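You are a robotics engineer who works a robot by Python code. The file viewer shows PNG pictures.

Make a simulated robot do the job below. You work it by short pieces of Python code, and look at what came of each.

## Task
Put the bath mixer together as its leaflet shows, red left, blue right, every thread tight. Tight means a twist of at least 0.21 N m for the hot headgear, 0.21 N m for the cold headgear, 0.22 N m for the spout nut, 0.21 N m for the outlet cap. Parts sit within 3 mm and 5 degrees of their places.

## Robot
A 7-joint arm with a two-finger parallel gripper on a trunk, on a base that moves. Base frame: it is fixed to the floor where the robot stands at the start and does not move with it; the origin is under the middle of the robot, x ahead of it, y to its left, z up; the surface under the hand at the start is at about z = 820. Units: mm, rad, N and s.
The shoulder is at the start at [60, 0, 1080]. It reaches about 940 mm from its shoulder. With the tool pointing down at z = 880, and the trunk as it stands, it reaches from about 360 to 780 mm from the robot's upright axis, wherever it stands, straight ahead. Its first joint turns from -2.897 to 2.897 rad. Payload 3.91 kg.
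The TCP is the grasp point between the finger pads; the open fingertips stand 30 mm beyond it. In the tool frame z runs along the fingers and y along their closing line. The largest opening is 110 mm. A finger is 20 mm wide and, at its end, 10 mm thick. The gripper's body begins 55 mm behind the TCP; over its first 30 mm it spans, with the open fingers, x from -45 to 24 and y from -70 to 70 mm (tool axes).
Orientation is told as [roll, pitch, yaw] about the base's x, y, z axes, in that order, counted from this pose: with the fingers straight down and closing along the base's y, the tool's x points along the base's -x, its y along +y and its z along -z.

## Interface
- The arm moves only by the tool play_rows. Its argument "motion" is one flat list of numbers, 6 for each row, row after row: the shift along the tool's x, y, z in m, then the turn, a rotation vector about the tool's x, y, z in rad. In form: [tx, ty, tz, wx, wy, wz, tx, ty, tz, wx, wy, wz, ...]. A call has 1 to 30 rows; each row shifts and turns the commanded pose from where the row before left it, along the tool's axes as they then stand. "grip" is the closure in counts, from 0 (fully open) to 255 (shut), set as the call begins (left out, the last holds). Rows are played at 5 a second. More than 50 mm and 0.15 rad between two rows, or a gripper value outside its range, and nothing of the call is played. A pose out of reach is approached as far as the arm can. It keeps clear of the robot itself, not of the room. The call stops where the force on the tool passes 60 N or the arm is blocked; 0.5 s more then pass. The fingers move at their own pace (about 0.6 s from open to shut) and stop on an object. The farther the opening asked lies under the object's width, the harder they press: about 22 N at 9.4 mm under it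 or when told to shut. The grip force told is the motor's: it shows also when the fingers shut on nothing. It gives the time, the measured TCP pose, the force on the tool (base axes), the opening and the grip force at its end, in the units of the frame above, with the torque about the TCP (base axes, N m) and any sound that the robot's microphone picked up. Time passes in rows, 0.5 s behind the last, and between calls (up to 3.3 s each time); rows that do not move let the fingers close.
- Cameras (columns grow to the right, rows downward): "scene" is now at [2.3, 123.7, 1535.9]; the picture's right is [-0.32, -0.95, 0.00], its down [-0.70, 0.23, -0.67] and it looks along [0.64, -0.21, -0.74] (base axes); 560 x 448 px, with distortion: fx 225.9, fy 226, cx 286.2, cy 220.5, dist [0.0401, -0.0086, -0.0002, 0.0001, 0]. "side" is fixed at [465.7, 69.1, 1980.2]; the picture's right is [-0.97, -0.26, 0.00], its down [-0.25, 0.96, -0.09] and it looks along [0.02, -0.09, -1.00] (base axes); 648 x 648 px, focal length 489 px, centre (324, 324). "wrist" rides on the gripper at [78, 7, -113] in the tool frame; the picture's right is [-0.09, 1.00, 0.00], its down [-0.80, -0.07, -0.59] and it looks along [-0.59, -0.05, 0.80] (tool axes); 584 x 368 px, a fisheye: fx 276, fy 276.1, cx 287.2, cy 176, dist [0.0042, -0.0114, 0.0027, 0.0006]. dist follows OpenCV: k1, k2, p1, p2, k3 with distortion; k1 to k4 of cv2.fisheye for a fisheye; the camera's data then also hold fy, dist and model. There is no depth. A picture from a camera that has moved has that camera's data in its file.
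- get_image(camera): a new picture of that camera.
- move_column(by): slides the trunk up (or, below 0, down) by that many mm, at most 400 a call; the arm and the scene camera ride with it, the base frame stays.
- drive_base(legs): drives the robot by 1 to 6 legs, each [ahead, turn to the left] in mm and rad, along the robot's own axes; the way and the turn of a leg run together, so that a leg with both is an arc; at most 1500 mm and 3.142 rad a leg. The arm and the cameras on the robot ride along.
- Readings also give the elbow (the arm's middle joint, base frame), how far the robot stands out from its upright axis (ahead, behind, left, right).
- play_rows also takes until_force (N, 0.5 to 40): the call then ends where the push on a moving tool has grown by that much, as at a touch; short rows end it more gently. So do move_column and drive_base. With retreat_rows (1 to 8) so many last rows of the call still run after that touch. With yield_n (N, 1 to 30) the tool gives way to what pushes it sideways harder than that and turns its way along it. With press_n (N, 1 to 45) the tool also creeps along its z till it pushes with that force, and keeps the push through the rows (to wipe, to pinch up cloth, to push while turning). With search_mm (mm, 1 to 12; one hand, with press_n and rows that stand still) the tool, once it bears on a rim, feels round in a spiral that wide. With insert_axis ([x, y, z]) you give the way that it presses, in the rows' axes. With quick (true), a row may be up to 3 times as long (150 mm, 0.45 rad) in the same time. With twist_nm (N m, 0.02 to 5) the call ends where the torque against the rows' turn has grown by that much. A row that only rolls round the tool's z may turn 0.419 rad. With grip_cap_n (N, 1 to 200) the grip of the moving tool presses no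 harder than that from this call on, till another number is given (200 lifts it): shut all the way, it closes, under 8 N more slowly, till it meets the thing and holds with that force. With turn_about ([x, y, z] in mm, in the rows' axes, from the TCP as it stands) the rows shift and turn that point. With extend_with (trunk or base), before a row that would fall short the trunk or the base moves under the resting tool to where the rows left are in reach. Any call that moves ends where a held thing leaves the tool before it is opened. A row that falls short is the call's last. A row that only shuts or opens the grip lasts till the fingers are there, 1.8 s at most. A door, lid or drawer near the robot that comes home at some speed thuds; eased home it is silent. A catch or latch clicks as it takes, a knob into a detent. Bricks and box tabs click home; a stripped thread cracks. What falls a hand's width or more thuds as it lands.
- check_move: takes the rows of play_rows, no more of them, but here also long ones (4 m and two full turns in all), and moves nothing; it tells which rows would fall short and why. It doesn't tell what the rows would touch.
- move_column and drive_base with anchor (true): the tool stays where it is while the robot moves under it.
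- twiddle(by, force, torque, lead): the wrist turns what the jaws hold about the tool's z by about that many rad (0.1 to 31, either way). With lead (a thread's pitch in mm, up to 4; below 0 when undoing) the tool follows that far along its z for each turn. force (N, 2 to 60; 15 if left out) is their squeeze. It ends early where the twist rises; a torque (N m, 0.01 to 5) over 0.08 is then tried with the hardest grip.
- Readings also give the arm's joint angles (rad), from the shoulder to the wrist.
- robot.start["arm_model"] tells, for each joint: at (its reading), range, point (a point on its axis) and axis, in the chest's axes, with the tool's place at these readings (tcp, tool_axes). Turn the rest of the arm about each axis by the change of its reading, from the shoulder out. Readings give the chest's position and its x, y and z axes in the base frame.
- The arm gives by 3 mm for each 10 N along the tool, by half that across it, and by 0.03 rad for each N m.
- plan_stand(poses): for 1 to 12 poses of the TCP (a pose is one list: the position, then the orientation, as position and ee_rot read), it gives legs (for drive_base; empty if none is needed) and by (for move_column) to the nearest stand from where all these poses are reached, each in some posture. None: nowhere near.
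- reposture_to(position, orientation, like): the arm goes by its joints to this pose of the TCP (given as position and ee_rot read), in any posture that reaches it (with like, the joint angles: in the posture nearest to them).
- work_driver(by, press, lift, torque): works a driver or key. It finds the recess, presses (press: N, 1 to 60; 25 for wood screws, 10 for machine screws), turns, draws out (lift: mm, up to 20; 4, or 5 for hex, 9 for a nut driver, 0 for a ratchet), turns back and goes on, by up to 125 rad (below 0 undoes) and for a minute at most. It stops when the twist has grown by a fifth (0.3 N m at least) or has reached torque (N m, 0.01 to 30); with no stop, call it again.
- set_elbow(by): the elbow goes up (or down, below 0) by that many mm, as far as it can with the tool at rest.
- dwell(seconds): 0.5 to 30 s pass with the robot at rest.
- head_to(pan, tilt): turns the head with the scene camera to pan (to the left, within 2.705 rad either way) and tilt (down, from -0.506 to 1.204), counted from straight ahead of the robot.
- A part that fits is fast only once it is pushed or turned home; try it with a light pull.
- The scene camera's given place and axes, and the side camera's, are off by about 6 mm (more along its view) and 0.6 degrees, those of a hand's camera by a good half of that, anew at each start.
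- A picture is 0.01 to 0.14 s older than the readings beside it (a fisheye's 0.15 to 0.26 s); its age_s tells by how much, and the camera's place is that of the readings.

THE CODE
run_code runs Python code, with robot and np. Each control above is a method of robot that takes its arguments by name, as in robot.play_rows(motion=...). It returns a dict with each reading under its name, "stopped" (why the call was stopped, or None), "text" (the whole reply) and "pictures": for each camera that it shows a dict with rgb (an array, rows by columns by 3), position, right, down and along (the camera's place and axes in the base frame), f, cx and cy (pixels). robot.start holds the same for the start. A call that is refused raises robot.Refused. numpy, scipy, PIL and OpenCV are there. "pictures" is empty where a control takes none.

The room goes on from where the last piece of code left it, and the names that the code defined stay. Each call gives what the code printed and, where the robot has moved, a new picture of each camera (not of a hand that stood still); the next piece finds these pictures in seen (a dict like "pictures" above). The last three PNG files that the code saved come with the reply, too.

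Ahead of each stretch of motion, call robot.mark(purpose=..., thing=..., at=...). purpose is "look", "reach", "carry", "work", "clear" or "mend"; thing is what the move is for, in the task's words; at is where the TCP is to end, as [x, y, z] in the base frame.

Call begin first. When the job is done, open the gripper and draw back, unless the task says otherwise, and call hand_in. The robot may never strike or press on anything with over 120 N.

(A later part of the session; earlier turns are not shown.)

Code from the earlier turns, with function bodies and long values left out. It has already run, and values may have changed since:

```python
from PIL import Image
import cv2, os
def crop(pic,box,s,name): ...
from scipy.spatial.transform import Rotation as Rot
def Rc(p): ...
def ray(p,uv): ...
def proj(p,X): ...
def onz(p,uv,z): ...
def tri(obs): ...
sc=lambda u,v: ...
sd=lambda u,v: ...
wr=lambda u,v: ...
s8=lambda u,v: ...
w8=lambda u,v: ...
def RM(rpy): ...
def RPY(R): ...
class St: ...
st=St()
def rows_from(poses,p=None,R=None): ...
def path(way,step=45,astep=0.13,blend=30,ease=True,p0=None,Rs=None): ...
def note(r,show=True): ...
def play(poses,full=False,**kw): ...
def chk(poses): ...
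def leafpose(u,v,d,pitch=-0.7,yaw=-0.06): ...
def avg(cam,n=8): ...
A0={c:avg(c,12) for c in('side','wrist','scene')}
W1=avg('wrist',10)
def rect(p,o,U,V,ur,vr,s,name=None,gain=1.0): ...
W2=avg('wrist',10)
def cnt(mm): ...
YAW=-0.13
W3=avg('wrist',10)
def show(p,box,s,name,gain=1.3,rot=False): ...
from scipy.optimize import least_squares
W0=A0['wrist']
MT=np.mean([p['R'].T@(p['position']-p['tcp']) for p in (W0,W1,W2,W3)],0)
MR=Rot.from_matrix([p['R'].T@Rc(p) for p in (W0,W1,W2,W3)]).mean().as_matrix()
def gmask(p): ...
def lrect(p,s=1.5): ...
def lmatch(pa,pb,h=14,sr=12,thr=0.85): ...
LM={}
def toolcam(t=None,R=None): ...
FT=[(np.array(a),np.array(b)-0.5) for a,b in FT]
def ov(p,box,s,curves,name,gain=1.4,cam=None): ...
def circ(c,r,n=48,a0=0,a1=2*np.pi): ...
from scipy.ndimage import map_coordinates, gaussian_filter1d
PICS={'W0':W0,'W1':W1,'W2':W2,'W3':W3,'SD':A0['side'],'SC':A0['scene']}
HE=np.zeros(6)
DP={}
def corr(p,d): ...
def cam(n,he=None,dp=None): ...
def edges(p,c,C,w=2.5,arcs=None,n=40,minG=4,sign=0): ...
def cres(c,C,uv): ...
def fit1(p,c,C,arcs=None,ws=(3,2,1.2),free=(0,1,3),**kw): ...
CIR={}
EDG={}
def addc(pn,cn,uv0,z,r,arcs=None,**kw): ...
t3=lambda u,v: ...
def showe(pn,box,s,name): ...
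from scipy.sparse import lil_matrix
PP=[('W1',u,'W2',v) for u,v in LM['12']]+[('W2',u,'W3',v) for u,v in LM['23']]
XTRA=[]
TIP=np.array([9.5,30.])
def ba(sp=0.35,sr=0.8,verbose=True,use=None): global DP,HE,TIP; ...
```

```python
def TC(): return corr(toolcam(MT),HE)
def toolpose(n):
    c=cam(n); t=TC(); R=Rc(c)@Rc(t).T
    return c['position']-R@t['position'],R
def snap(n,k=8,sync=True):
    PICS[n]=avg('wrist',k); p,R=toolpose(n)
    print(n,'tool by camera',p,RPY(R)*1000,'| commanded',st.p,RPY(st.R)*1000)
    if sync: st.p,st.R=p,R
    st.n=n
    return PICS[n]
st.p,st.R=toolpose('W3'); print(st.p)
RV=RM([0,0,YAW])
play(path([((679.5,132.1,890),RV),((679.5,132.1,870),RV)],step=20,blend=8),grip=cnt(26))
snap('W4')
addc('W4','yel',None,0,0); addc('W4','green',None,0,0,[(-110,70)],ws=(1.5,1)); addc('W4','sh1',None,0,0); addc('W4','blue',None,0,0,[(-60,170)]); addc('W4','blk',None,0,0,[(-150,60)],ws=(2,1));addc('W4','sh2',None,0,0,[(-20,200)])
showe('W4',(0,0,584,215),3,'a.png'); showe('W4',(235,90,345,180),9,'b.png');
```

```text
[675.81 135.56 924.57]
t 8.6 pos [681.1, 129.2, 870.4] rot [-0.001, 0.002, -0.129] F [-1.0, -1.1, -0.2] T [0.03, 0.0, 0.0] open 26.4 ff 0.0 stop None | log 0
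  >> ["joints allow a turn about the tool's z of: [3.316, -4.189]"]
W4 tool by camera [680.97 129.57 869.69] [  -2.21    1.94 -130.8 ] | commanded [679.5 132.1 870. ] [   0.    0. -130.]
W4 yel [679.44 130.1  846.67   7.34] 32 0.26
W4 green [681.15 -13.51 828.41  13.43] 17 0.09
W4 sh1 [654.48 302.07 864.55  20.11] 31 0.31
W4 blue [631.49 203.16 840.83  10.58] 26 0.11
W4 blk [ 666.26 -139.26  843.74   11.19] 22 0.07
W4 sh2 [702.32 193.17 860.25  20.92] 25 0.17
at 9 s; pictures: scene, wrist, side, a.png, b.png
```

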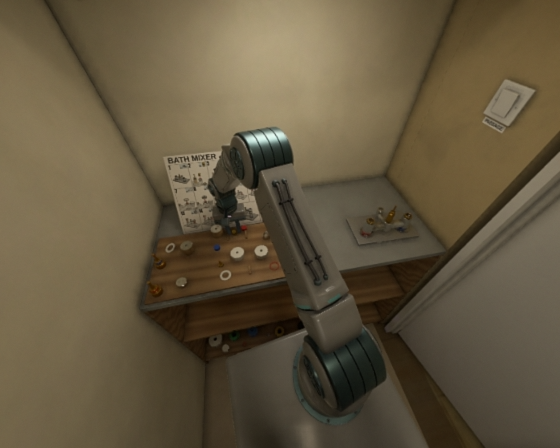

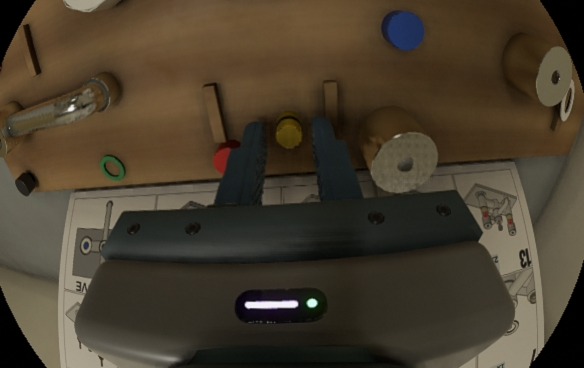

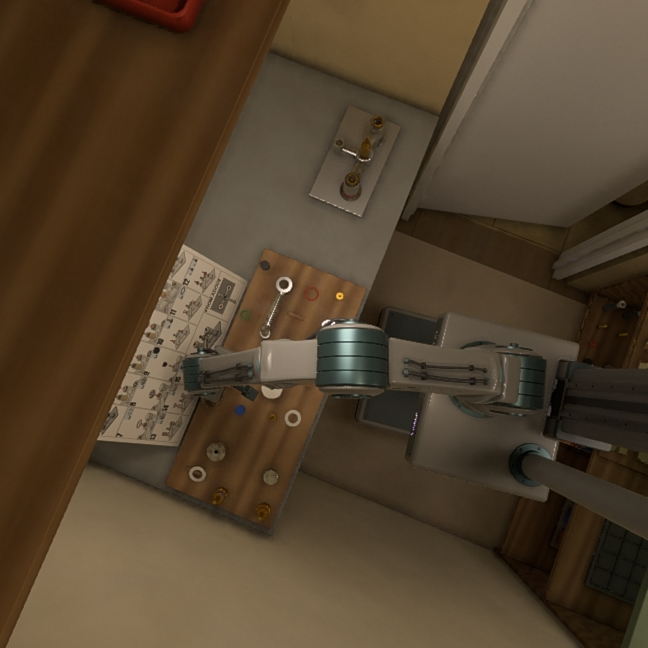

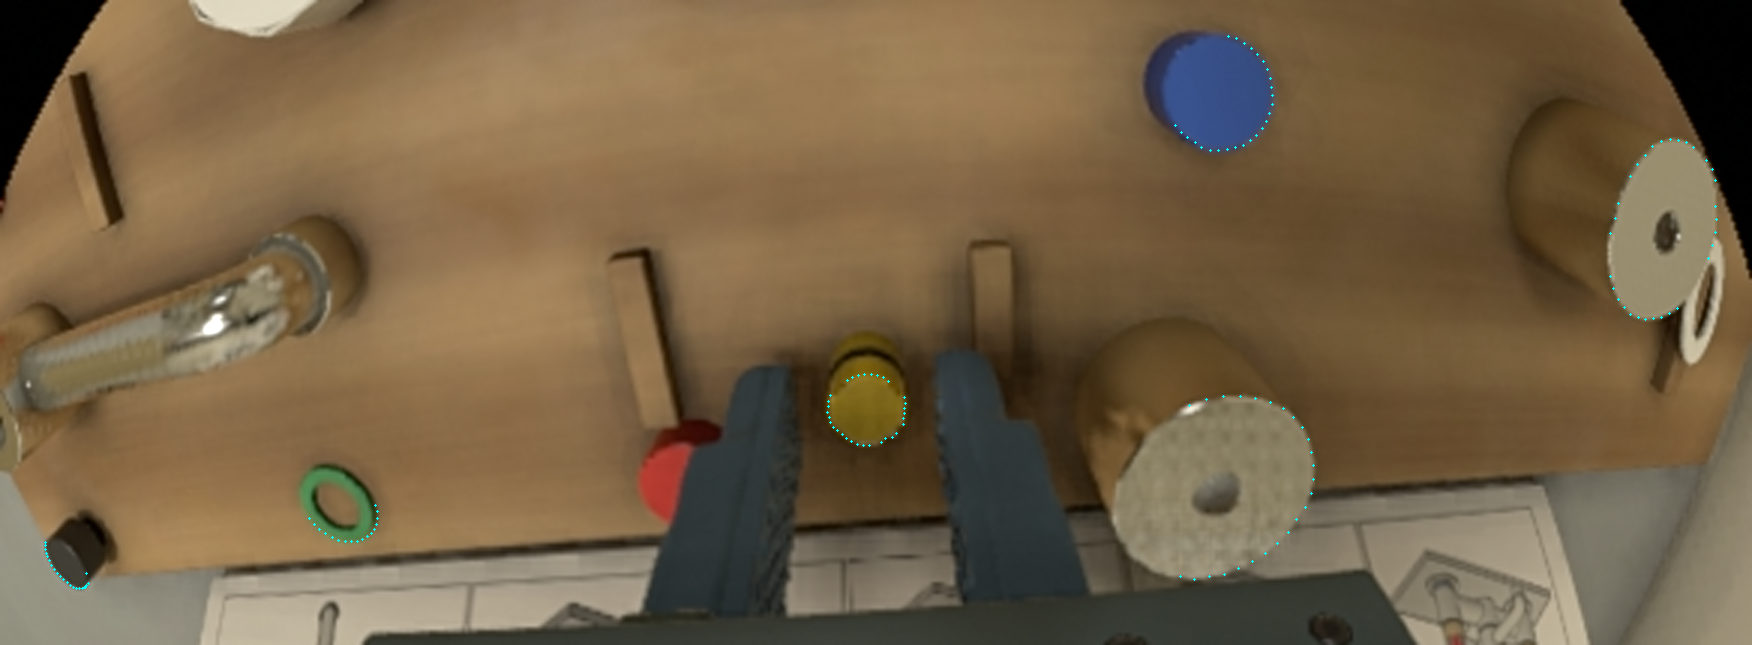

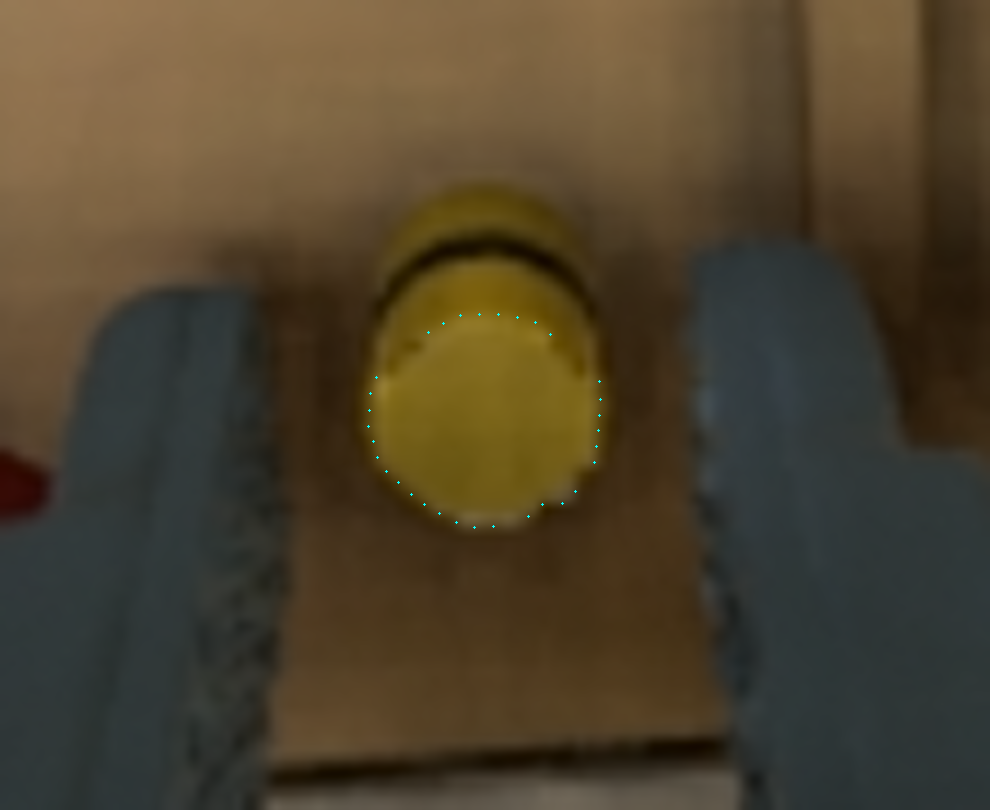

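```python
ba(sp=1.2,sr=1.5)
for n in('W0','W1','W2','W3','W4'):
    p,R=toolpose(n); print(n,p,RPY(R)*1000,PICS[n]['tcp'])
p,R=toolpose('W4'); print('valve in tool',R.T@(CIR['yel'][:3]-p))
for k in('joint angles','chest position','chest axes','elbow'): print(st.r[k])
```

```text
HE [-0.16  4.15  2.96  1.76 -1.   -4.09] sd [0.41 0.52 0.65 2.58 2.19 1.99] tip [ 9.37 29.81] cam in tool [  74.23    6.32 -112.07]
W0 [ 0.7   0.7  -0.24 -0.78  0.81 -2.03]
W1 [-0.95  0.14 -2.55  0.36 -0.93 -0.31]
W2 [-0.9  -1.08  0.32  0.53 -0.4   1.24]
W3 [-0.01  0.7   0.87 -0.3  -1.3   0.25]
SD [-0.22  1.57 -4.96  2.69 -0.17  0.72]
W4 [ 1.21  0.21 -0.12  0.3   2.13 -0.07]
yel [680.08 131.52 845.41   7.28] [0.96 0.67 1.44 0.06]
blue [632.67 205.89 836.36  10.89] [0.86 0.82 1.59 0.09]
green [682.64 -12.31 826.76  12.81] [0.95 0.81 1.32 0.1 ]
sh2 [702.45 194.4  859.6   20.76] [1.   0.74 1.31 0.11]
sh1 [656.09 306.22 861.36  20.47] [0.96 1.03 1.33 0.1 ]
hub [ 608.11 -101.06  860.25   18.79] [0.99 0.99 1.5  0.15]
rr1 [ 543.26 -101.19  827.58   17.64] [0.96 1.03 1.73 0.15]
blk [ 666.66 -137.41  842.37   11.25] [1.   1.09 1.37 0.11]
h1 [552.24  53.18 851.37  23.77] [0.83 0.75 1.47 0.15]
wr1 [509.7  193.37 827.42  18.99] [0.84 0.89 1.56 0.15]
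nut [481.78 -33.47 839.52  17.45] [0.9  0.91 1.78 0.14]
cap [523.4  332.51 843.73  16.25] [0.94 1.2  1.62 0.16]
rr2 [489.1   22.75 826.91  17.41] [0.86 0.84 1.69 0.14]
bad [(('SD', 'blue'), 4.6), (('SD', 'sh2'), 4.0), (('SD', 'blk'), 4.1), (('SD', 'nut'), 4.1)]
W0 [ 410.82  -29.7  1132.77] [-0.88 -0.31  1.08] [ 409.9  -30.2 1131.7]
W1 [ 753.4   112.69 1073.95] [  -1.   -700.16  -58.12] [ 755.9  114.4 1072.4]
W2 [716.29 114.04 955.77] [   1.48 -502.22  -61.53] [716.4 113.9 957.5]
W3 [676.45 135.04 924.14] [  -1.24    2.67 -130.92] [676.3 135.2 924.9]
W4 [681.36 131.02 869.89] [  -0.51    2.09 -129.48] [681.1 129.2 870.4]
valve in tool [ 1.28  0.35 24.48]
[-0.136, 0.831, 0.145, 1.58, -0.159, 0.742, 0.478]
[70.5, -0.2, 1081.0]
[[1.0, -0.0019, -0.0001], [0.0019, 1.0, -0.0001], [0.0001, 0.0001, 1.0]]
[431.4, 47.4, 1306.7]
at 9 s; pictures: none, as the robot has not moved
```

```python
st.p,st.R=toolpose('W4')
def hold(n=2,**kw): return play([(st.p.copy(),st.R.copy())]*n,**kw)
hold(2,grip=255)
snap('G1',sync=False)
RW=RM([0,0,-0.16])
robot.mark(purpose='carry',thing='yellow check valve',at=[566,-456,915])
play(path([(st.p+[0,0,70],None),((600,-310,975),RW)],blend=45))
snap('M1',sync=False)
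show(PICS['G1'],(235,90,345,180),7,'a.png'); show(PICS['M1'],(60,0,360,200),5,'b.png',1.7);
```

```text
t 9.4 pos [681.3, 129.6, 870.1] rot [-0.001, 0.002, -0.129] F [0.3, 1.3, 0.1] T [0.0, -0.02, -0.03] open 13.1 ff 22.4 stop None | log 0
  >> ['mean force: [-0.09, -0.14, 0.21]', "joints allow a turn about the tool's z of: [3.316, -4.189]"]
G1 tool by camera [681.19 129.96 869.4 ] [  -2.32    1.79 -130.75] | commanded [681.36 131.02 869.89] [  -0.51    2.09 -129.48]
t 12.6 pos [601.9, -308.7, 975.9] rot [-0.003, -0.009, -0.163] F [0.4, 0.0, 0.4] T [0.0, 0.02, 0.02] open 13.1 ff 22.3 stop None | log 0
  >> ["joints allow a turn about the tool's z of: [4.189, -3.316]"]
M1 tool by camera [ 600.47 -309.38  975.77] [  -3.94   -7.67 -164.27] | commanded [ 600. -310.  975.] [   0.    0. -160.]
at 13 s; pictures: scene, wrist, side, a.png, b.png
```

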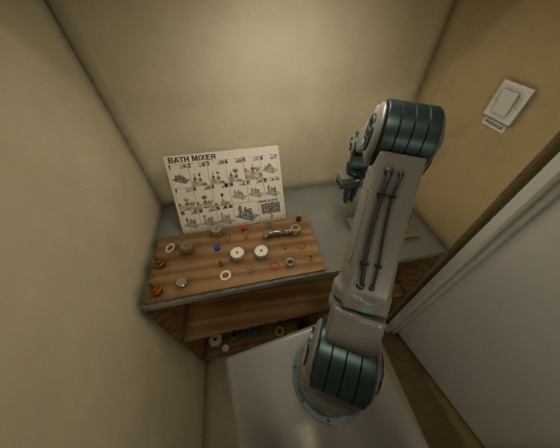

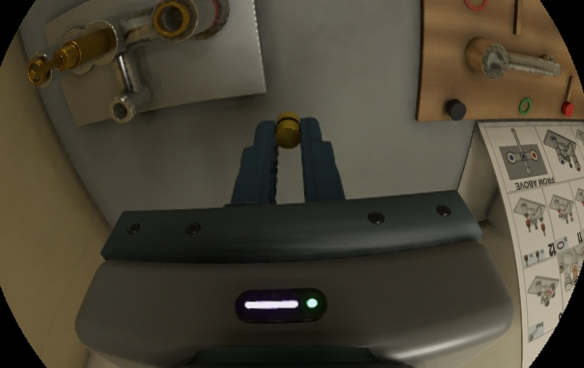

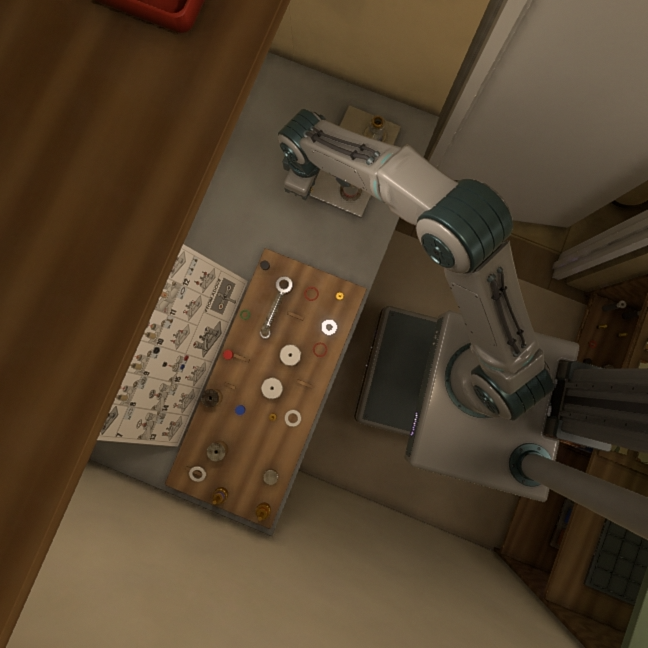

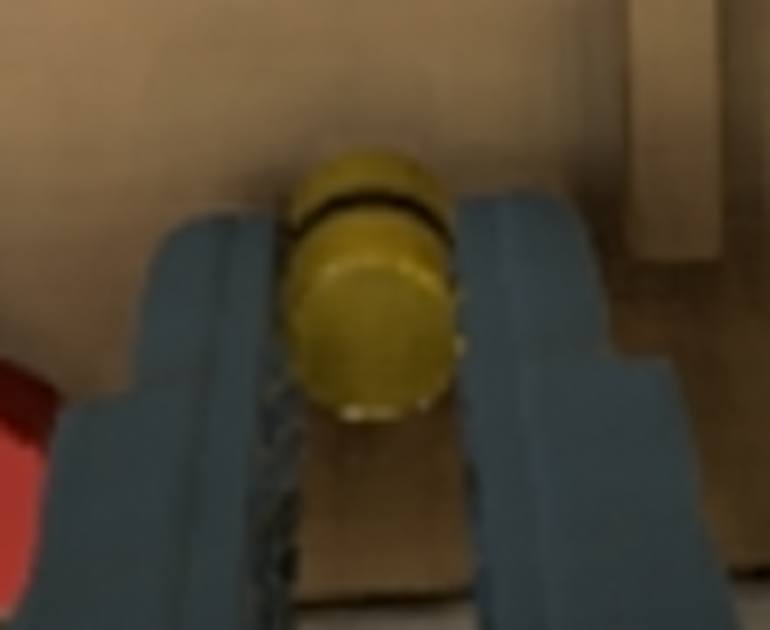

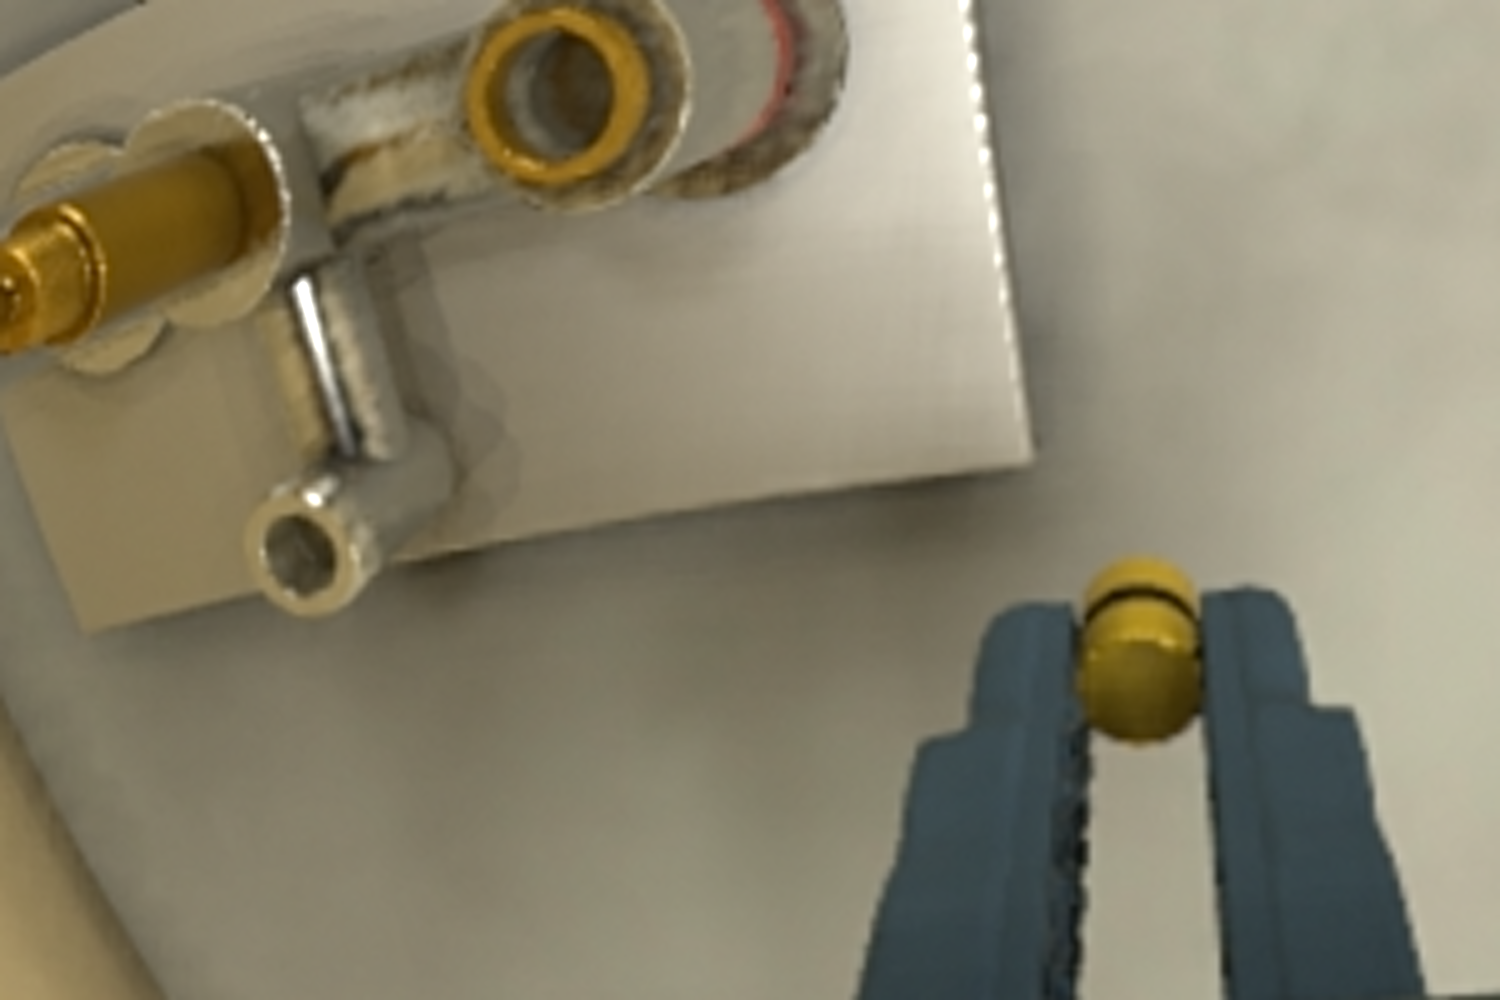

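```python
m5=lambda u,v:(60+(u+.5)/5-.5,(v+.5)/5-.5)
addc('M1','hotT',m5(553,96),897,13,[(-200,20)],ws=(2,1.2)); addc('M1','hotI',m5(553,96),897,10,ws=(1.5,1))
addc('M1','outI',m5(298,553),884,7.5,ws=(1.5,1)); addc('M1','outT',m5(305,548),884,13,[(-190,30)],ws=(1.5,1))
addc('M1','hotS',m5(578,85),887,19,[(-20,150)],ws=(2,1.2)); addc('M1','midS',m5(200,210),875,19,[(0,200)],ws=(2,1.2))
addc('M1','blk',None,0,0,[(-60,130)],ws=(2,1)); addc('M1','green',None,0,0,[(-20,160)],ws=(1.5,1)); addc('M1','hub',None,0,0)
addc('SD','hotI',s8(416,672),897,9,ws=(1,1),sign=1); addc('SD','outI',s8(314,377),884,7.5,ws=(1,1),sign=1);addc('SD','colI',s8(622,208),897,9,ws=(1,1),sign=1)
addc('W0','hotI',w8(545,485),897,9,ws=(1,1),sign=1); addc('W0','colI',w8(122,466),897,9,ws=(1,1),sign=1)
showe('M1',(0,0,300,150),5,'a.png')
ba(sp=1.2,sr=2,verbose=['M1','hotT','hotI','outI','outT','colI'])
print(*tri([(cam('M1'),(33,78)),(cam('SD'),s8(540,340)),(cam('W0'),w8(163,638))]))
p,R=toolpose('M1'); print(p,RPY(R)*1000)
```

```text
M1 hotT [ 514.39 -372.55  897.     12.6 ] 18 0.26
M1 hotI [ 514.44 -372.34  897.     10.01] 39 0.12
M1 outI [ 567.41 -457.16  884.      8.06] 40 0.11
M1 outT [ 567.13 -456.67  884.     12.87] 22 0.2
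M1 hotS [ 513.32 -372.58  887.     18.63] 10 0.14
M1 midS [ 502.42 -455.22  875.     20.94] 18 0.27
M1 blk [ 665.4  -138.12  842.37   11.05] 22 0.03
M1 green [681.71 -12.64 826.76  11.75] 13 0.07
M1 hub [ 606.35 -102.08  860.25   18.34] 30 0.21
SD hotI [ 516.3  -373.4   897.      9.31] 36 0.14
SD outI [ 568.83 -456.03  884.      7.82] 40 0.11
SD colI [ 493.39 -524.05  897.      9.73] 36 0.09
W0 hotI [ 520.97 -377.17  897.      9.49] 40 0.18
W0 colI [ 497.58 -530.38  897.      9.52] 38 0.17
HE [-0.28  4.33  3.01  2.95 -0.44 -3.07] sd [0.38 0.51 0.65 2.5  2.02 1.83] tip [ 9.37 29.82] cam in tool [  74.08    6.18 -112.13]
M1 [-0.02  0.85  0.32  0.32  2.63  0.05]
hotT [ 515.28 -372.43  897.01   12.46] [ 2.31 12.9  30.    1.97]
hotI [ 515.85 -368.91  904.49    9.54] [0.98 1.25 1.44 0.08]
outI [ 567.3  -451.88  889.75    7.81] [1.17 1.82 2.18 0.1 ]
outT [ 567.97 -455.83  884.17   12.92] [ 5.94 24.39 30.    1.91]
colI [ 492.74 -517.97  904.68    9.4 ] [1.25 1.92 1.84 0.17]
bad [(('SD', 'blue'), 4.6), (('SD', 'blk'), 4.5)]
[ 505.17 -443.75  965.42] [2.3, 1.7, 0.7]
[ 601.36 -309.26  976.  ] [  -1.78   -7.53 -162.75]
at 13 s; pictures: a.png
```

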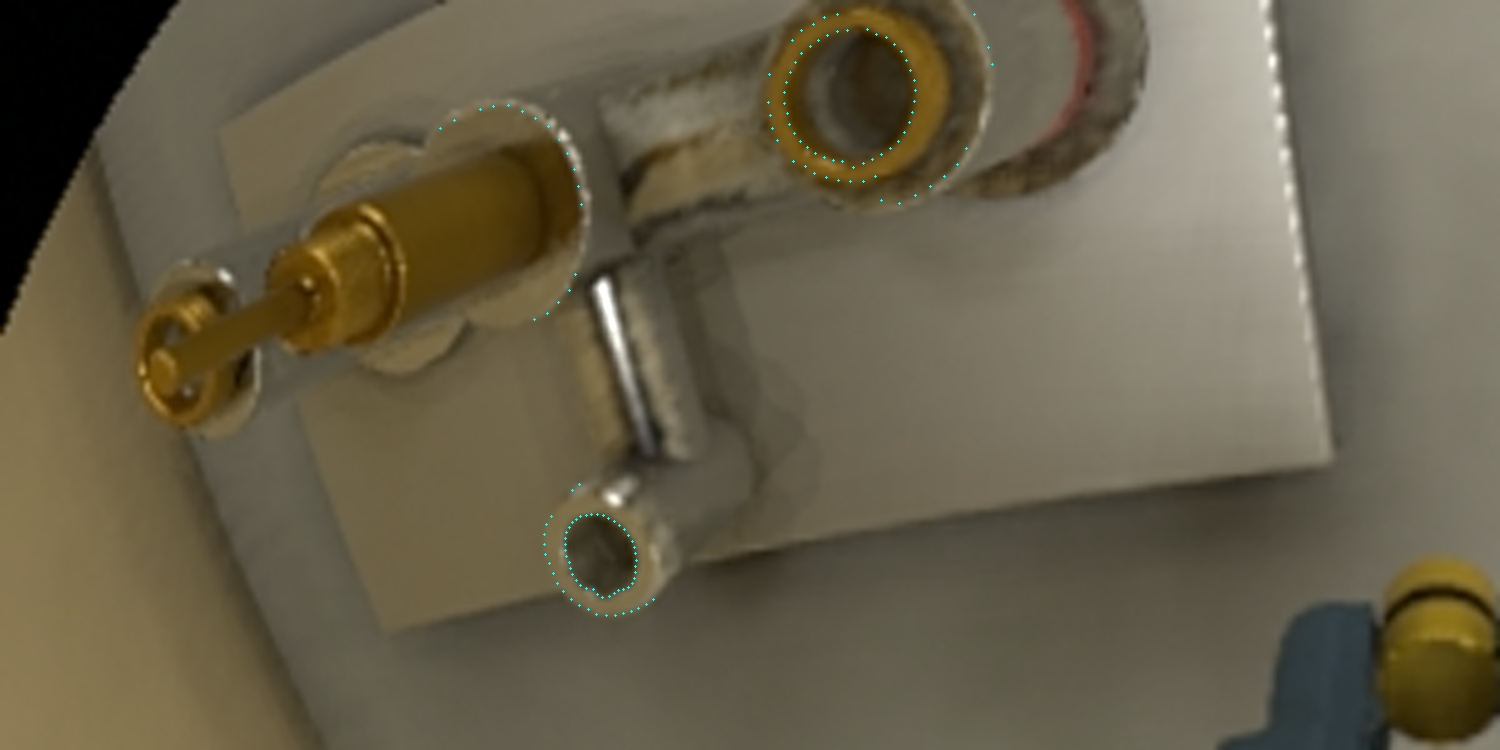

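```python
st.p,st.R=toolpose('M1')
play(path([((568.5,-452,965),RW)],step=40))
snap('M2')
addc('M2','outI',None,0,0,[(70,290)],ws=(3,2,1)); 
show(PICS['M2'],(130,0,450,170),5,'a.png',1.7);
```

```text
t 14.0 pos [566.7, -452.6, 965.5] rot [0.002, 0.001, -0.153] F [0.1, 0.2, 0.6] T [-0.01, -0.02, 0.01] open 13.1 ff 22.2 stop None | log 0
  >> ["joints allow a turn about the tool's z of: [4.189, -2.793]"]
M2 tool by camera [ 566.9  -451.21  964.99] [  -0.01    0.43 -151.53] | commanded [ 568.5 -452.   965. ] [   0.    0. -160.]
M2 outI [ 566.9  -451.38  889.75    9.31] 11 0.31
at 14 s; pictures: scene, wrist, side, a.png
```

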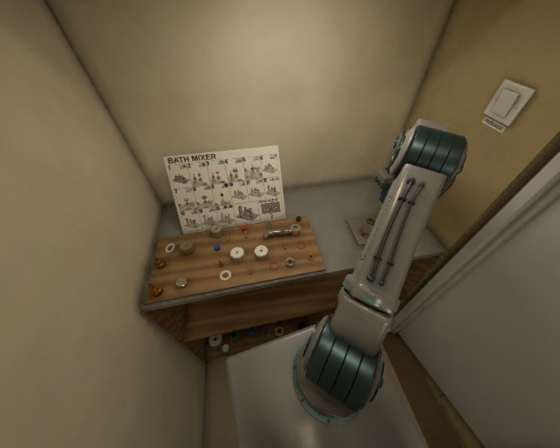

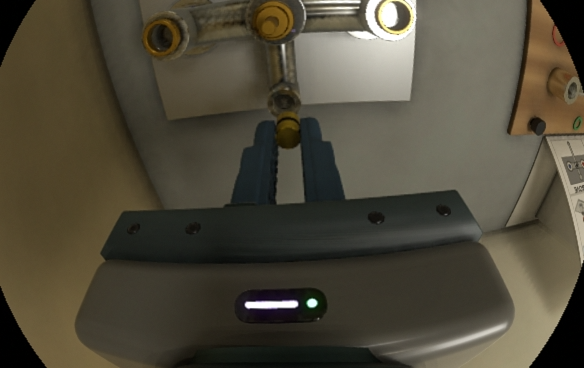

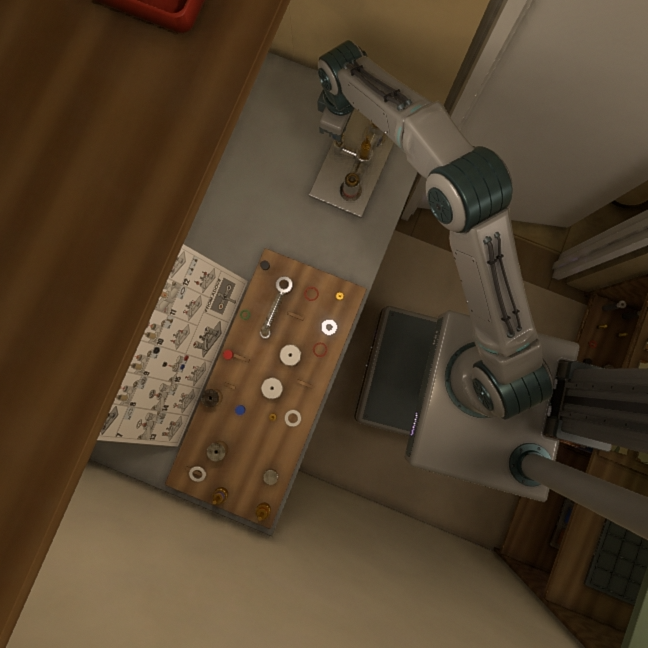

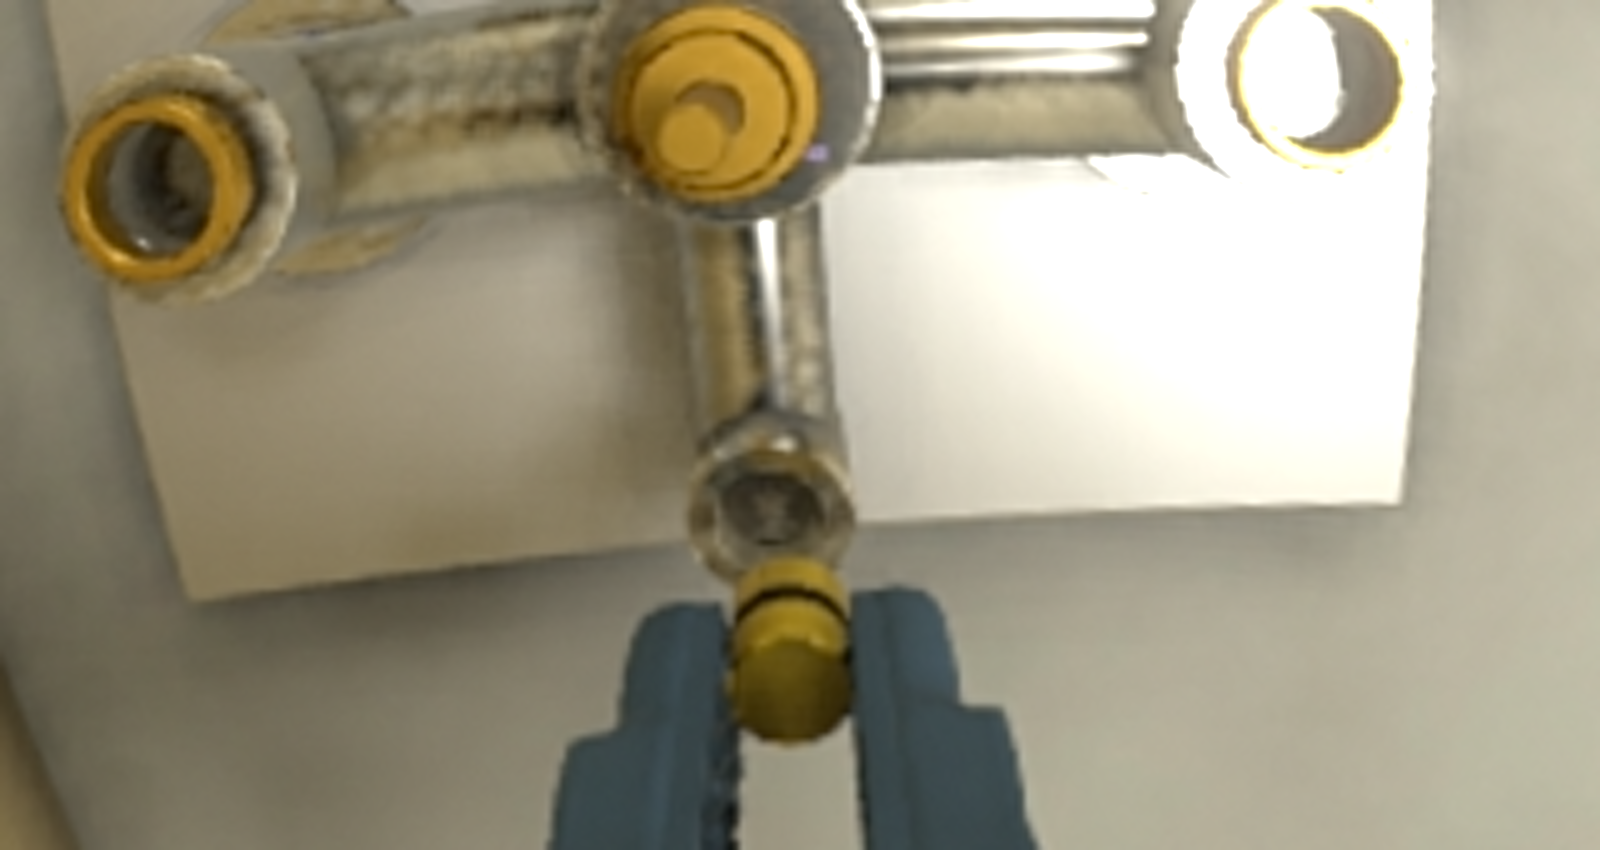

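```python
a5=lambda u,v:(130+(u+.5)/5-.5,(v+.5)/5-.5)
del EDG['M2','outI']
for k in('hotT','outT','hotS','midS'): pass
addc('M2','colI',a5(153,189),904.6,9.5,ws=(1.5,1),sign=1); addc('M2','colT',a5(153,189),904.6,12.3,[(-170,10)],ws=(1.2,1))
addc('M2','hotI',a5(1322,75),904.6,9.5,[(-30,120)],ws=(1.5,1),sign=1)
addc('M2','rodT',a5(690,138),968,3,ws=(1.2,.8),minG=2)
addc('M2','spgT',a5(715,112),943,9.5,ws=(1.2,.8),minG=2,sign=-1); addc('M2','spgS',a5(718,102),933,12,[(-60,200)],ws=(1.2,.8))
addc('M2','colS',a5(183,178),895,19,[(0,200)],ws=(2,1)); addc('M2','midS',a5(730,75),878,21,[(-100,100)],ws=(2,1))
addc('M2','outT',a5(772,520),890,12.6,[(50,130),(230,310)],ws=(1.5,1))
addc('M2','blk',None,0,0,[(-20,150)],ws=(2,1))
n5=lambda u,v:((u+.5)/5-.5,(v+.5)/5-.5)
addc('M1','rodT',n5(164,375),968,3,ws=(1.2,.8),minG=2); addc('M1','spgT',n5(300,298),943,9.5,[(-170,-10)],ws=(1.5,1)); addc('M1','spgS',n5(355,272),933,12,[(20,190)],ws=(1.5,1))
addc('M1','colT',n5(180,360),904.6,12.3,[(-170,10)],ws=(1.2,1))
Image.fromarray(np.vstack([showe('M2',(130,0,430,130),5,None),showe('M1',(0,0,300,130),5,None)])).save('a.png')
show(PICS['M2'],(255,72,320,155),12,'b.png',1.7);
```

```text
M2 colI [ 491.37 -518.18  904.6     9.61] 38 0.14
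M2 colT [ 491.56 -518.76  904.6    11.91] 18 0.18
M2 hotI [ 513.5  -371.29  904.6     9.5 ] 4 9
M2 rodT [ 502.91 -443.66  968.      2.57] 30 0.19
M2 spgT [ 502.21 -443.09  943.      9.39] 32 0.18
M2 spgS [ 503.16 -443.43  933.     11.92] 6 0.05
M2 colS [ 491.33 -515.05  895.     17.62] 5 0.21
M2 midS [ 502.67 -444.67  878.     20.79] 18 0.25
M2 outT [ 565.04 -453.93  890.     11.92] 15 0.14
M2 blk [ 664.04 -139.01  842.21   11.  ] 19 0.07
M1 rodT [ 505.04 -441.72  968.      3.15] 37 0.17
M1 spgT [ 505.05 -438.23  943.      9.5 ] 2 9
M1 spgS [ 505.33 -436.1   933.     12.  ] 3 9
M1 colT [ 494.3  -514.12  904.6    12.19] 17 0.2
at 14 s; pictures: a.png, b.png
```

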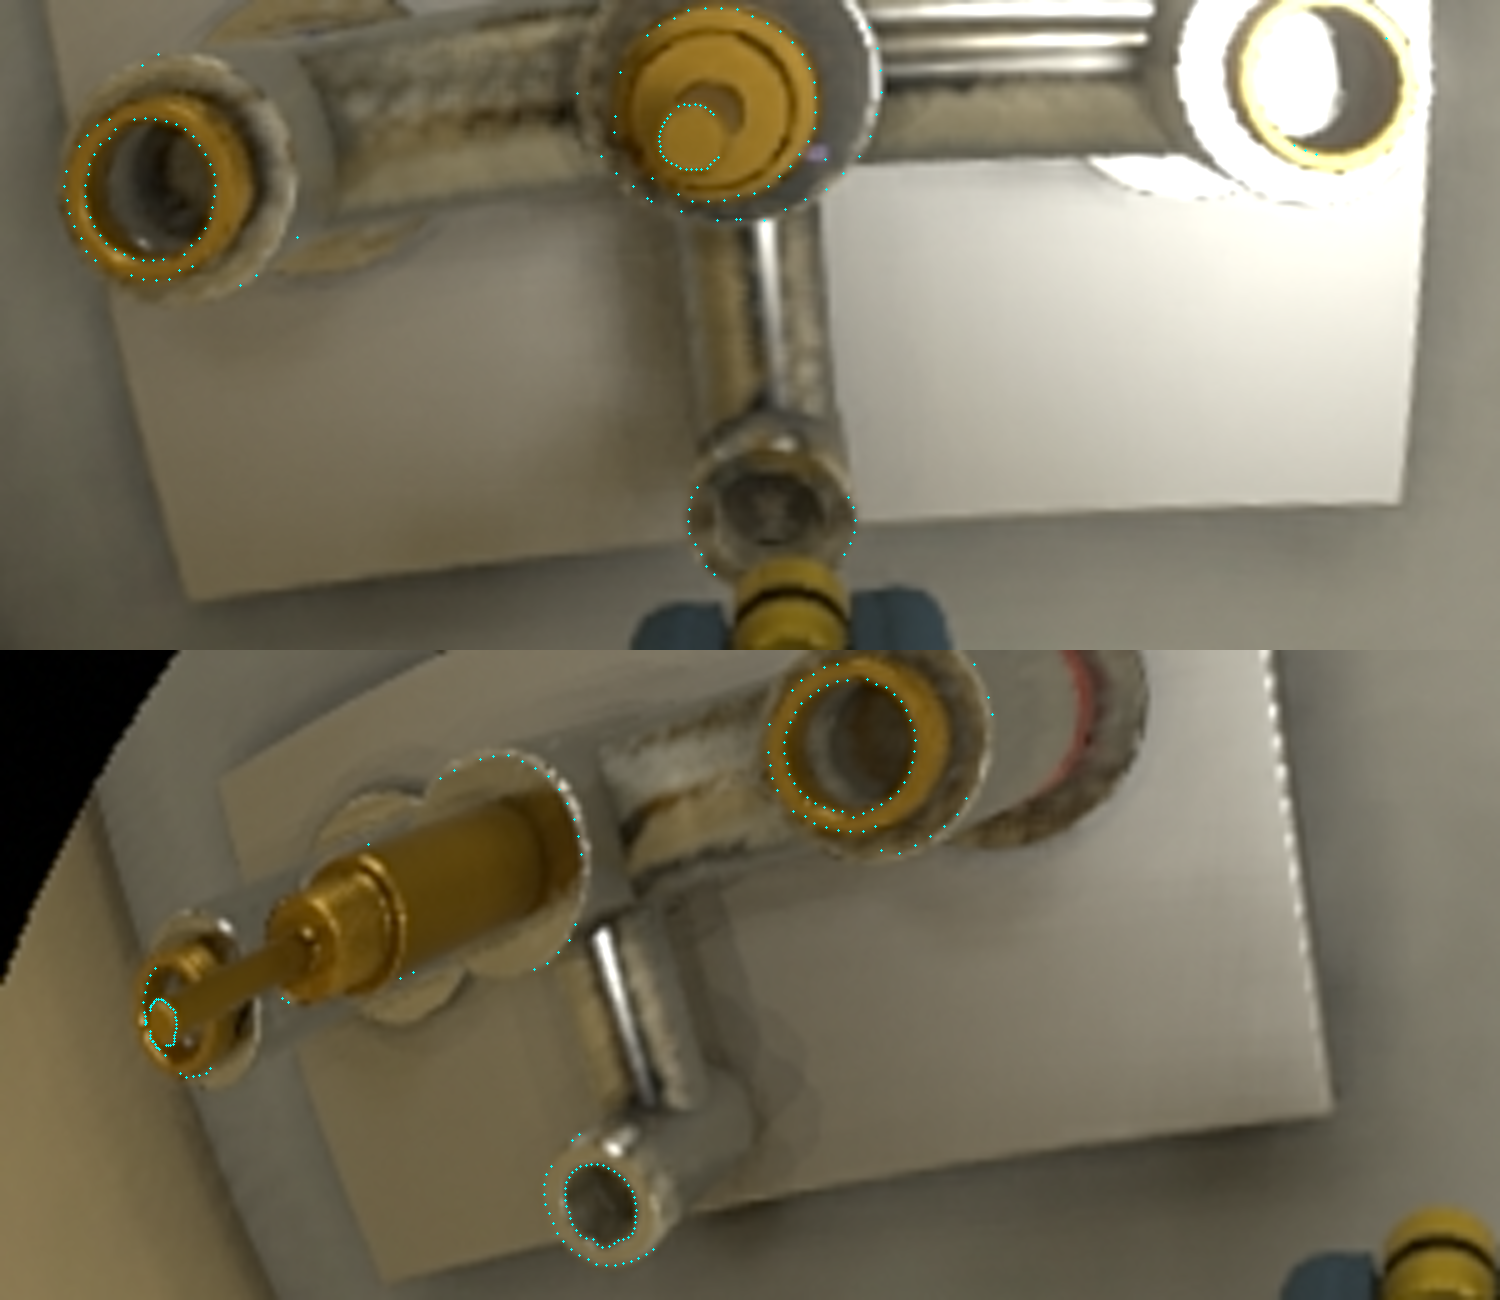

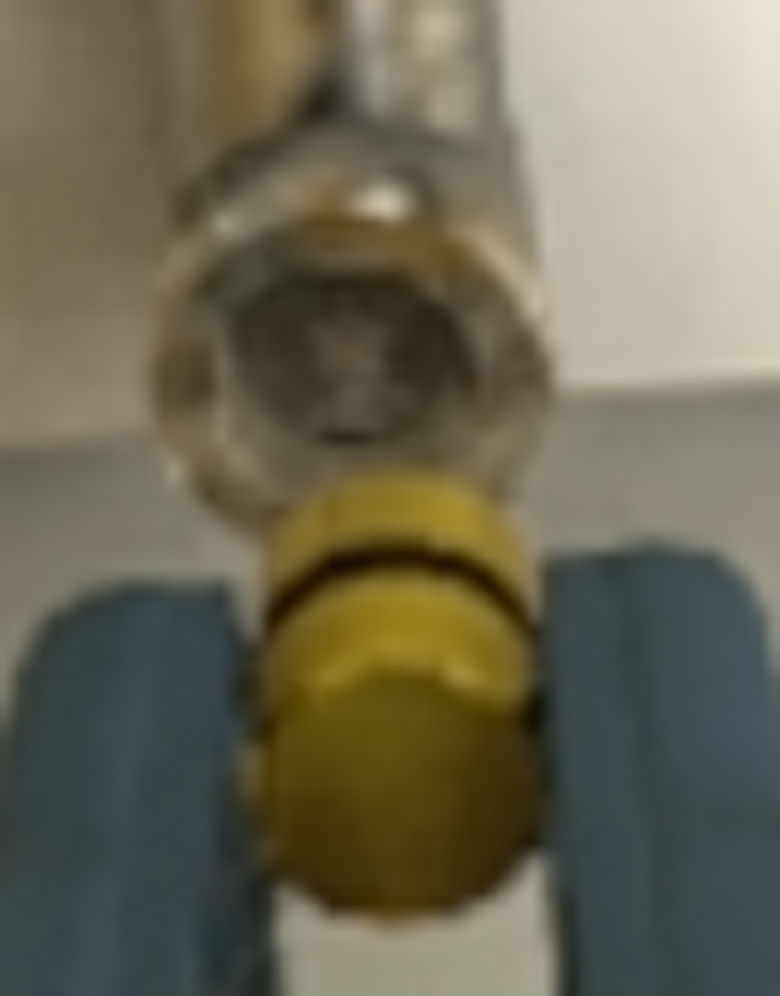

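```python
for k in [('M2','hotI'),('M2','spgT'),('M2','spgS'),('M2','colS'),('M1','spgT'),('M1','spgS')]: EDG.pop(k,None)
for k in('spgT','spgS','colS'): CIR.pop(k)
_cres=cres
def cres(c,C,uv):
    if len(uv)==5 and np.all(uv[0]==uv[4]):   # a plain point
        d=(proj(c,C[:3])[0]-uv[0])*0.5; return np.r_[d,C[3],0,0]
    return _cres(c,C,uv)
def addp(pn,cn,uv,z=None):
    if cn not in CIR: CIR[cn]=np.r_[onz(cam(pn),uv,z)[0],0]
    EDG[pn,cn]=np.tile(np.array(uv,float),(5,1))
addp('M2','pl2',a5(1401,505),828); addp('M1','pl2',m5(1034,463)); addp('SD','pl2',s8(72,796))
addp('M2','pl4',a5(190,602),828); addp('M1','pl4',m5(86,634)); addp('SD','pl4',s8(398,86))
addp('M1','pl3',n5(220,128),828); addp('SD','pl3',s8(802,250))
addc('M2','hotI',a5(1324,76),904.6,9.5,[(20,150)],ws=(1.5,1))
def mixc(C):
    h,c,m,o=C['hotI'],C['colI'],C['midS'],C['outI']; u=(h-c)[:2]/np.linalg.norm((h-c)[:2])
    return np.r_[(h[:2]+c[:2])/2-m[:2],(o-m)[:2]@u,h[2]-c[2],h[3]-c[3]]/0.05
def same(a,b,k): return (lambda C:(C[a][k]-C[b][k])/0.05,[a,b])
XTRA[:]=[(mixc,['hotI','colI','midS','outI']),same('hotI','hotT',[0,1,2]),same('colI','colT',[0,1,2]),same('hotT','colT',[3]),same('hotI','hotS',[0,1]),same('midS','rodT',[0,1]),same('outI','outT',[0,1,2]),same('pl2','pl4',[2]),same('pl2','pl3',[2])]
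MX=['hotI','hotT','hotS','colI','midS','rodT','outI','outT','pl2','pl3','pl4']
ba(sp=1.2,sr=2,verbose=['M1','M2']+MX)
def intool(n,X): p,R=toolpose(n); return R.T@(np.array(X)[:3]-p)
print('outlet in tool',intool('M2',CIR['outI']), toolpose('M2')[0])
h,c=CIR['hotI'],CIR['colI']; print(np.linalg.norm((h-c)[:2]),np.linalg.norm((CIR['outI']-CIR['midS'])[:2]),np.arctan2(*(h-c)[:2]))
# valve in the hand
tc=TC()
for zz,arc in((24.5,[(120,240)]),(45.3,[(-50,50)])):
    print(fit1(PICS['M2'],tc,[1.3,0,zz,7.28],arc,ws=(1.5,1),free=(0,1),n=60)[::2], fit1(PICS['M1'],tc,[1.3,0,zz,7.28],arc,ws=(1.5,1),free=(0,1),n=60)[::2])
ov(PICS['M2'],(255,72,320,155),12,[circ(CIR[k][:3],CIR[k][3]) for k in('outI','outT')],'b.png',1.7,cam('M2'));
```

```text
M2 hotI [ 514.31 -370.03  904.6     9.72] 15 0.04
HE [-0.16  4.29  3.    2.71 -1.3  -2.42] sd [0.29 0.41 0.65 1.56 1.53 1.49] tip [ 9.37 29.81] cam in tool [  74.1     6.31 -112.12]
M1 [ 1.2   1.29 -0.59  2.23 -1.84 -1.43]
M2 [-0.77  0.43  0.64 -1.76  5.64  0.72]
hotT [ 515.15 -369.45  903.3    12.23] [0.77 0.86 1.01 0.07]
hotI [ 515.18 -369.43  903.29    9.67] [0.77 0.86 1.01 0.05]
outI [ 566.88 -453.71  888.48    7.92] [0.87 1.   1.04 0.09]
outT [ 566.85 -453.82  888.48   12.14] [0.87 1.   1.04 0.08]
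hotS [ 515.15 -369.42  891.12   17.02] [0.77 0.86 1.15 0.12]
midS [ 503.84 -444.08  889.27   19.4 ] [0.85 0.99 1.05 0.08]
colI [ 492.54 -518.7   903.26    9.65] [0.94 1.16 1.01 0.06]
rodT [ 503.84 -444.04  966.98    2.69] [0.85 0.99 0.94 0.04]
pl2 [ 610.53 -334.48  829.91    0.  ] [0.88 0.87 1.38 0.11]
pl4 [ 572.9  -580.42  829.92    0.  ] [1.11 1.47 1.38 0.11]
pl3 [ 434.35 -559.99  829.91    0.  ] [1.21 1.61 1.38 0.14]
bad [(('SD', 'blue'), 4.7), (('SD', 'blk'), 4.1), (('M1', 'outT'), 5.7), (('M1', 'hotS'), 6.1), (('M1', 'midS'), 4.3), (('M2', 'colT'), 5.0), (('M2', 'midS'), 4.5), (('M2', 'outT'), 4.0), (('M1', 'rodT'), 7.8), (('M1', 'colT'), 4.7)]
outlet in tool [ 0.7  -2.75 76.38] [ 567.79 -451.44  964.88]
150.97811963215187 63.768615673297624 0.15054329768936514
(array([ 0.66, -0.23, 24.5 ,  7.28]), 0.11236226555245807) (array([ 0.72, -0.14, 24.5 ,  7.28]), 0.12842712031778536)
(array([ 0.73, -0.29, 45.3 ,  7.28]), 0.10007937408560455) (array([ 0.56, -0.25, 45.3 ,  7.28]), 0.08518019359714242)
at 14 s; pictures: b.png
```

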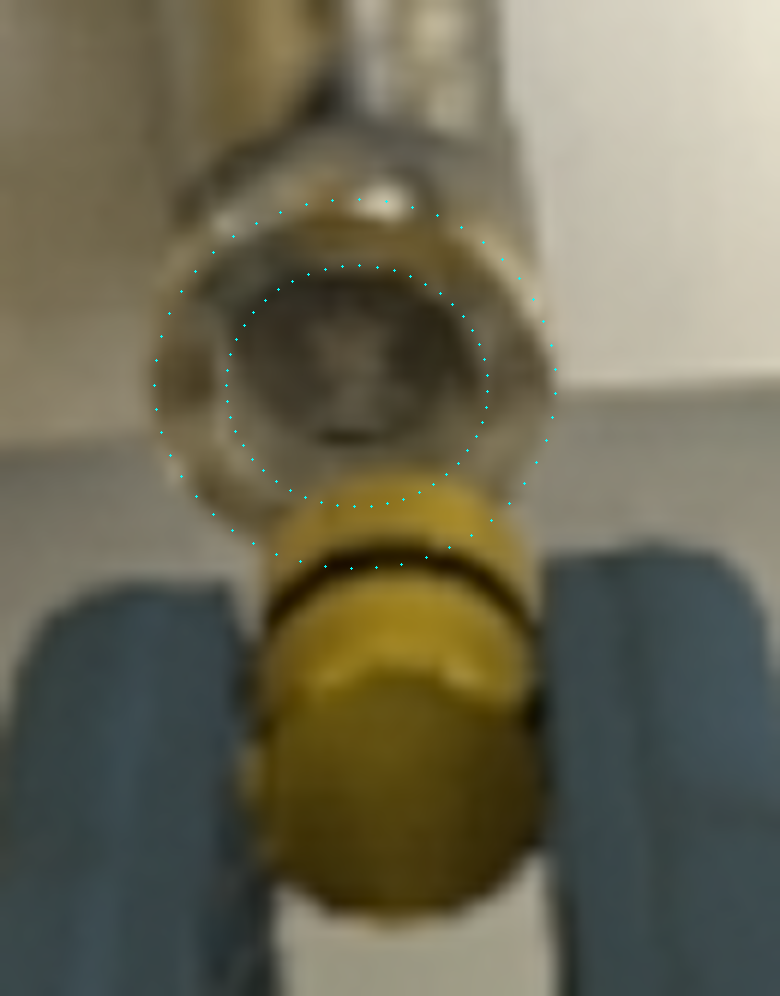

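```python
for k in [('M1','rodT'),('M1','hotS'),('M1','outT')]: EDG.pop(k,None)
XTRA[:]=[x for x in XTRA if 'hotS' not in x[1]]; CIR.pop('hotS'); MX.remove('hotS')
addp('M1','rodP',n5(164,375),967); addp('M2','rodP',a5(692,137)); XTRA.append(same('rodP','rodT',[0,1,2]))
ba(sp=1.2,sr=2,verbose=['M1','M2']+MX)
print('outlet in tool',intool('M2',CIR['outI']))
st.p,st.R=toolpose('M2')
RW=RM([0,0,-0.15])
HELD=np.array([0.65,-0.2,45.3])
q=CIR['outI'][:3]+[0,0,4]-RW@HELD
play(path([(q+[0,0,8],RW),(q,RW)],step=15,blend=4))
snap('M3',sync=False)
addc('M3','colI',None,0,0,ws=(3,1.5,1),sign=1); addc('M3','colT',None,0,0,[(-170,10)],ws=(2,1.2,1)); addc('M3','hotI',None,0,0,[(20,150)],ws=(2,1.5,1))
addc('M3','rodT',None,0,0,ws=(3,1.2,.8),minG=2)
showe('M3',(100,0,460,170),4.5,'a.png');
```

```text
HE [-0.12  4.21  2.97  2.15 -1.47 -2.6 ] sd [0.29 0.42 0.65 1.68 1.52 1.49] tip [ 9.37 29.8 ] cam in tool [  74.18    6.35 -112.09]
M1 [ 1.19  1.25 -0.75  1.65 -2.1  -1.57]
M2 [-0.71  0.5   0.58 -1.71  5.34  0.73]
hotT [ 515.17 -369.51  903.48   12.22] [0.77 0.86 1.01 0.07]
hotI [ 515.22 -369.49  903.47    9.67] [0.77 0.85 1.01 0.05]
outI [ 566.9  -453.76  888.7     7.92] [0.88 1.   1.05 0.09]
outT [ 566.88 -453.86  888.7    11.99] [0.88 1.   1.05 0.08]
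midS [ 503.86 -444.11  889.49   19.39] [0.85 0.99 1.05 0.08]
colI [ 492.55 -518.68  903.44    9.65] [0.94 1.16 1.01 0.06]
rodT [ 503.86 -444.08  966.77    2.59] [0.85 0.99 0.99 0.04]
pl2 [ 610.54 -334.58  830.21    0.  ] [0.88 0.87 1.39 0.11]
pl4 [ 572.95 -580.45  830.21    0.  ] [1.12 1.47 1.39 0.11]
pl3 [ 434.45 -559.99  830.21    0.  ] [1.22 1.62 1.39 0.14]
bad [(('SD', 'blue'), 4.7), (('SD', 'blk'), 4.1), (('M1', 'midS'), 4.2), (('M2', 'colT'), 5.0), (('M2', 'midS'), 4.5), (('M1', 'colT'), 4.1)]
outlet in tool [ 0.69 -2.79 76.24]
t 15.0 pos [565.4, -454.5, 937.9] rot [0.002, 0.001, -0.153] F [0.2, 0.4, -0.4] T [-0.01, 0.01, 0.01] open 13.1 ff 21.8 stop None | log 0
  >> ["joints allow a turn about the tool's z of: [4.189, -2.793]"]
M3 tool by camera [ 566.33 -453.2   937.09] [   2.69    2.8  -154.43] | commanded [ 567.57 -453.66  938.  ] [   0.    0. -150.]
M3 colI [ 491.85 -518.16  903.44    9.43] 15 0.3
M3 colT [ 492.48 -517.26  903.42   12.4 ] 7 0.36
M3 hotI [ 515.22 -369.49  903.47    9.67] 4 9
M3 rodT [ 503.19 -444.11  966.77    2.58] 15 0.26
at 15 s; pictures: scene, wrist, side, a.png
```

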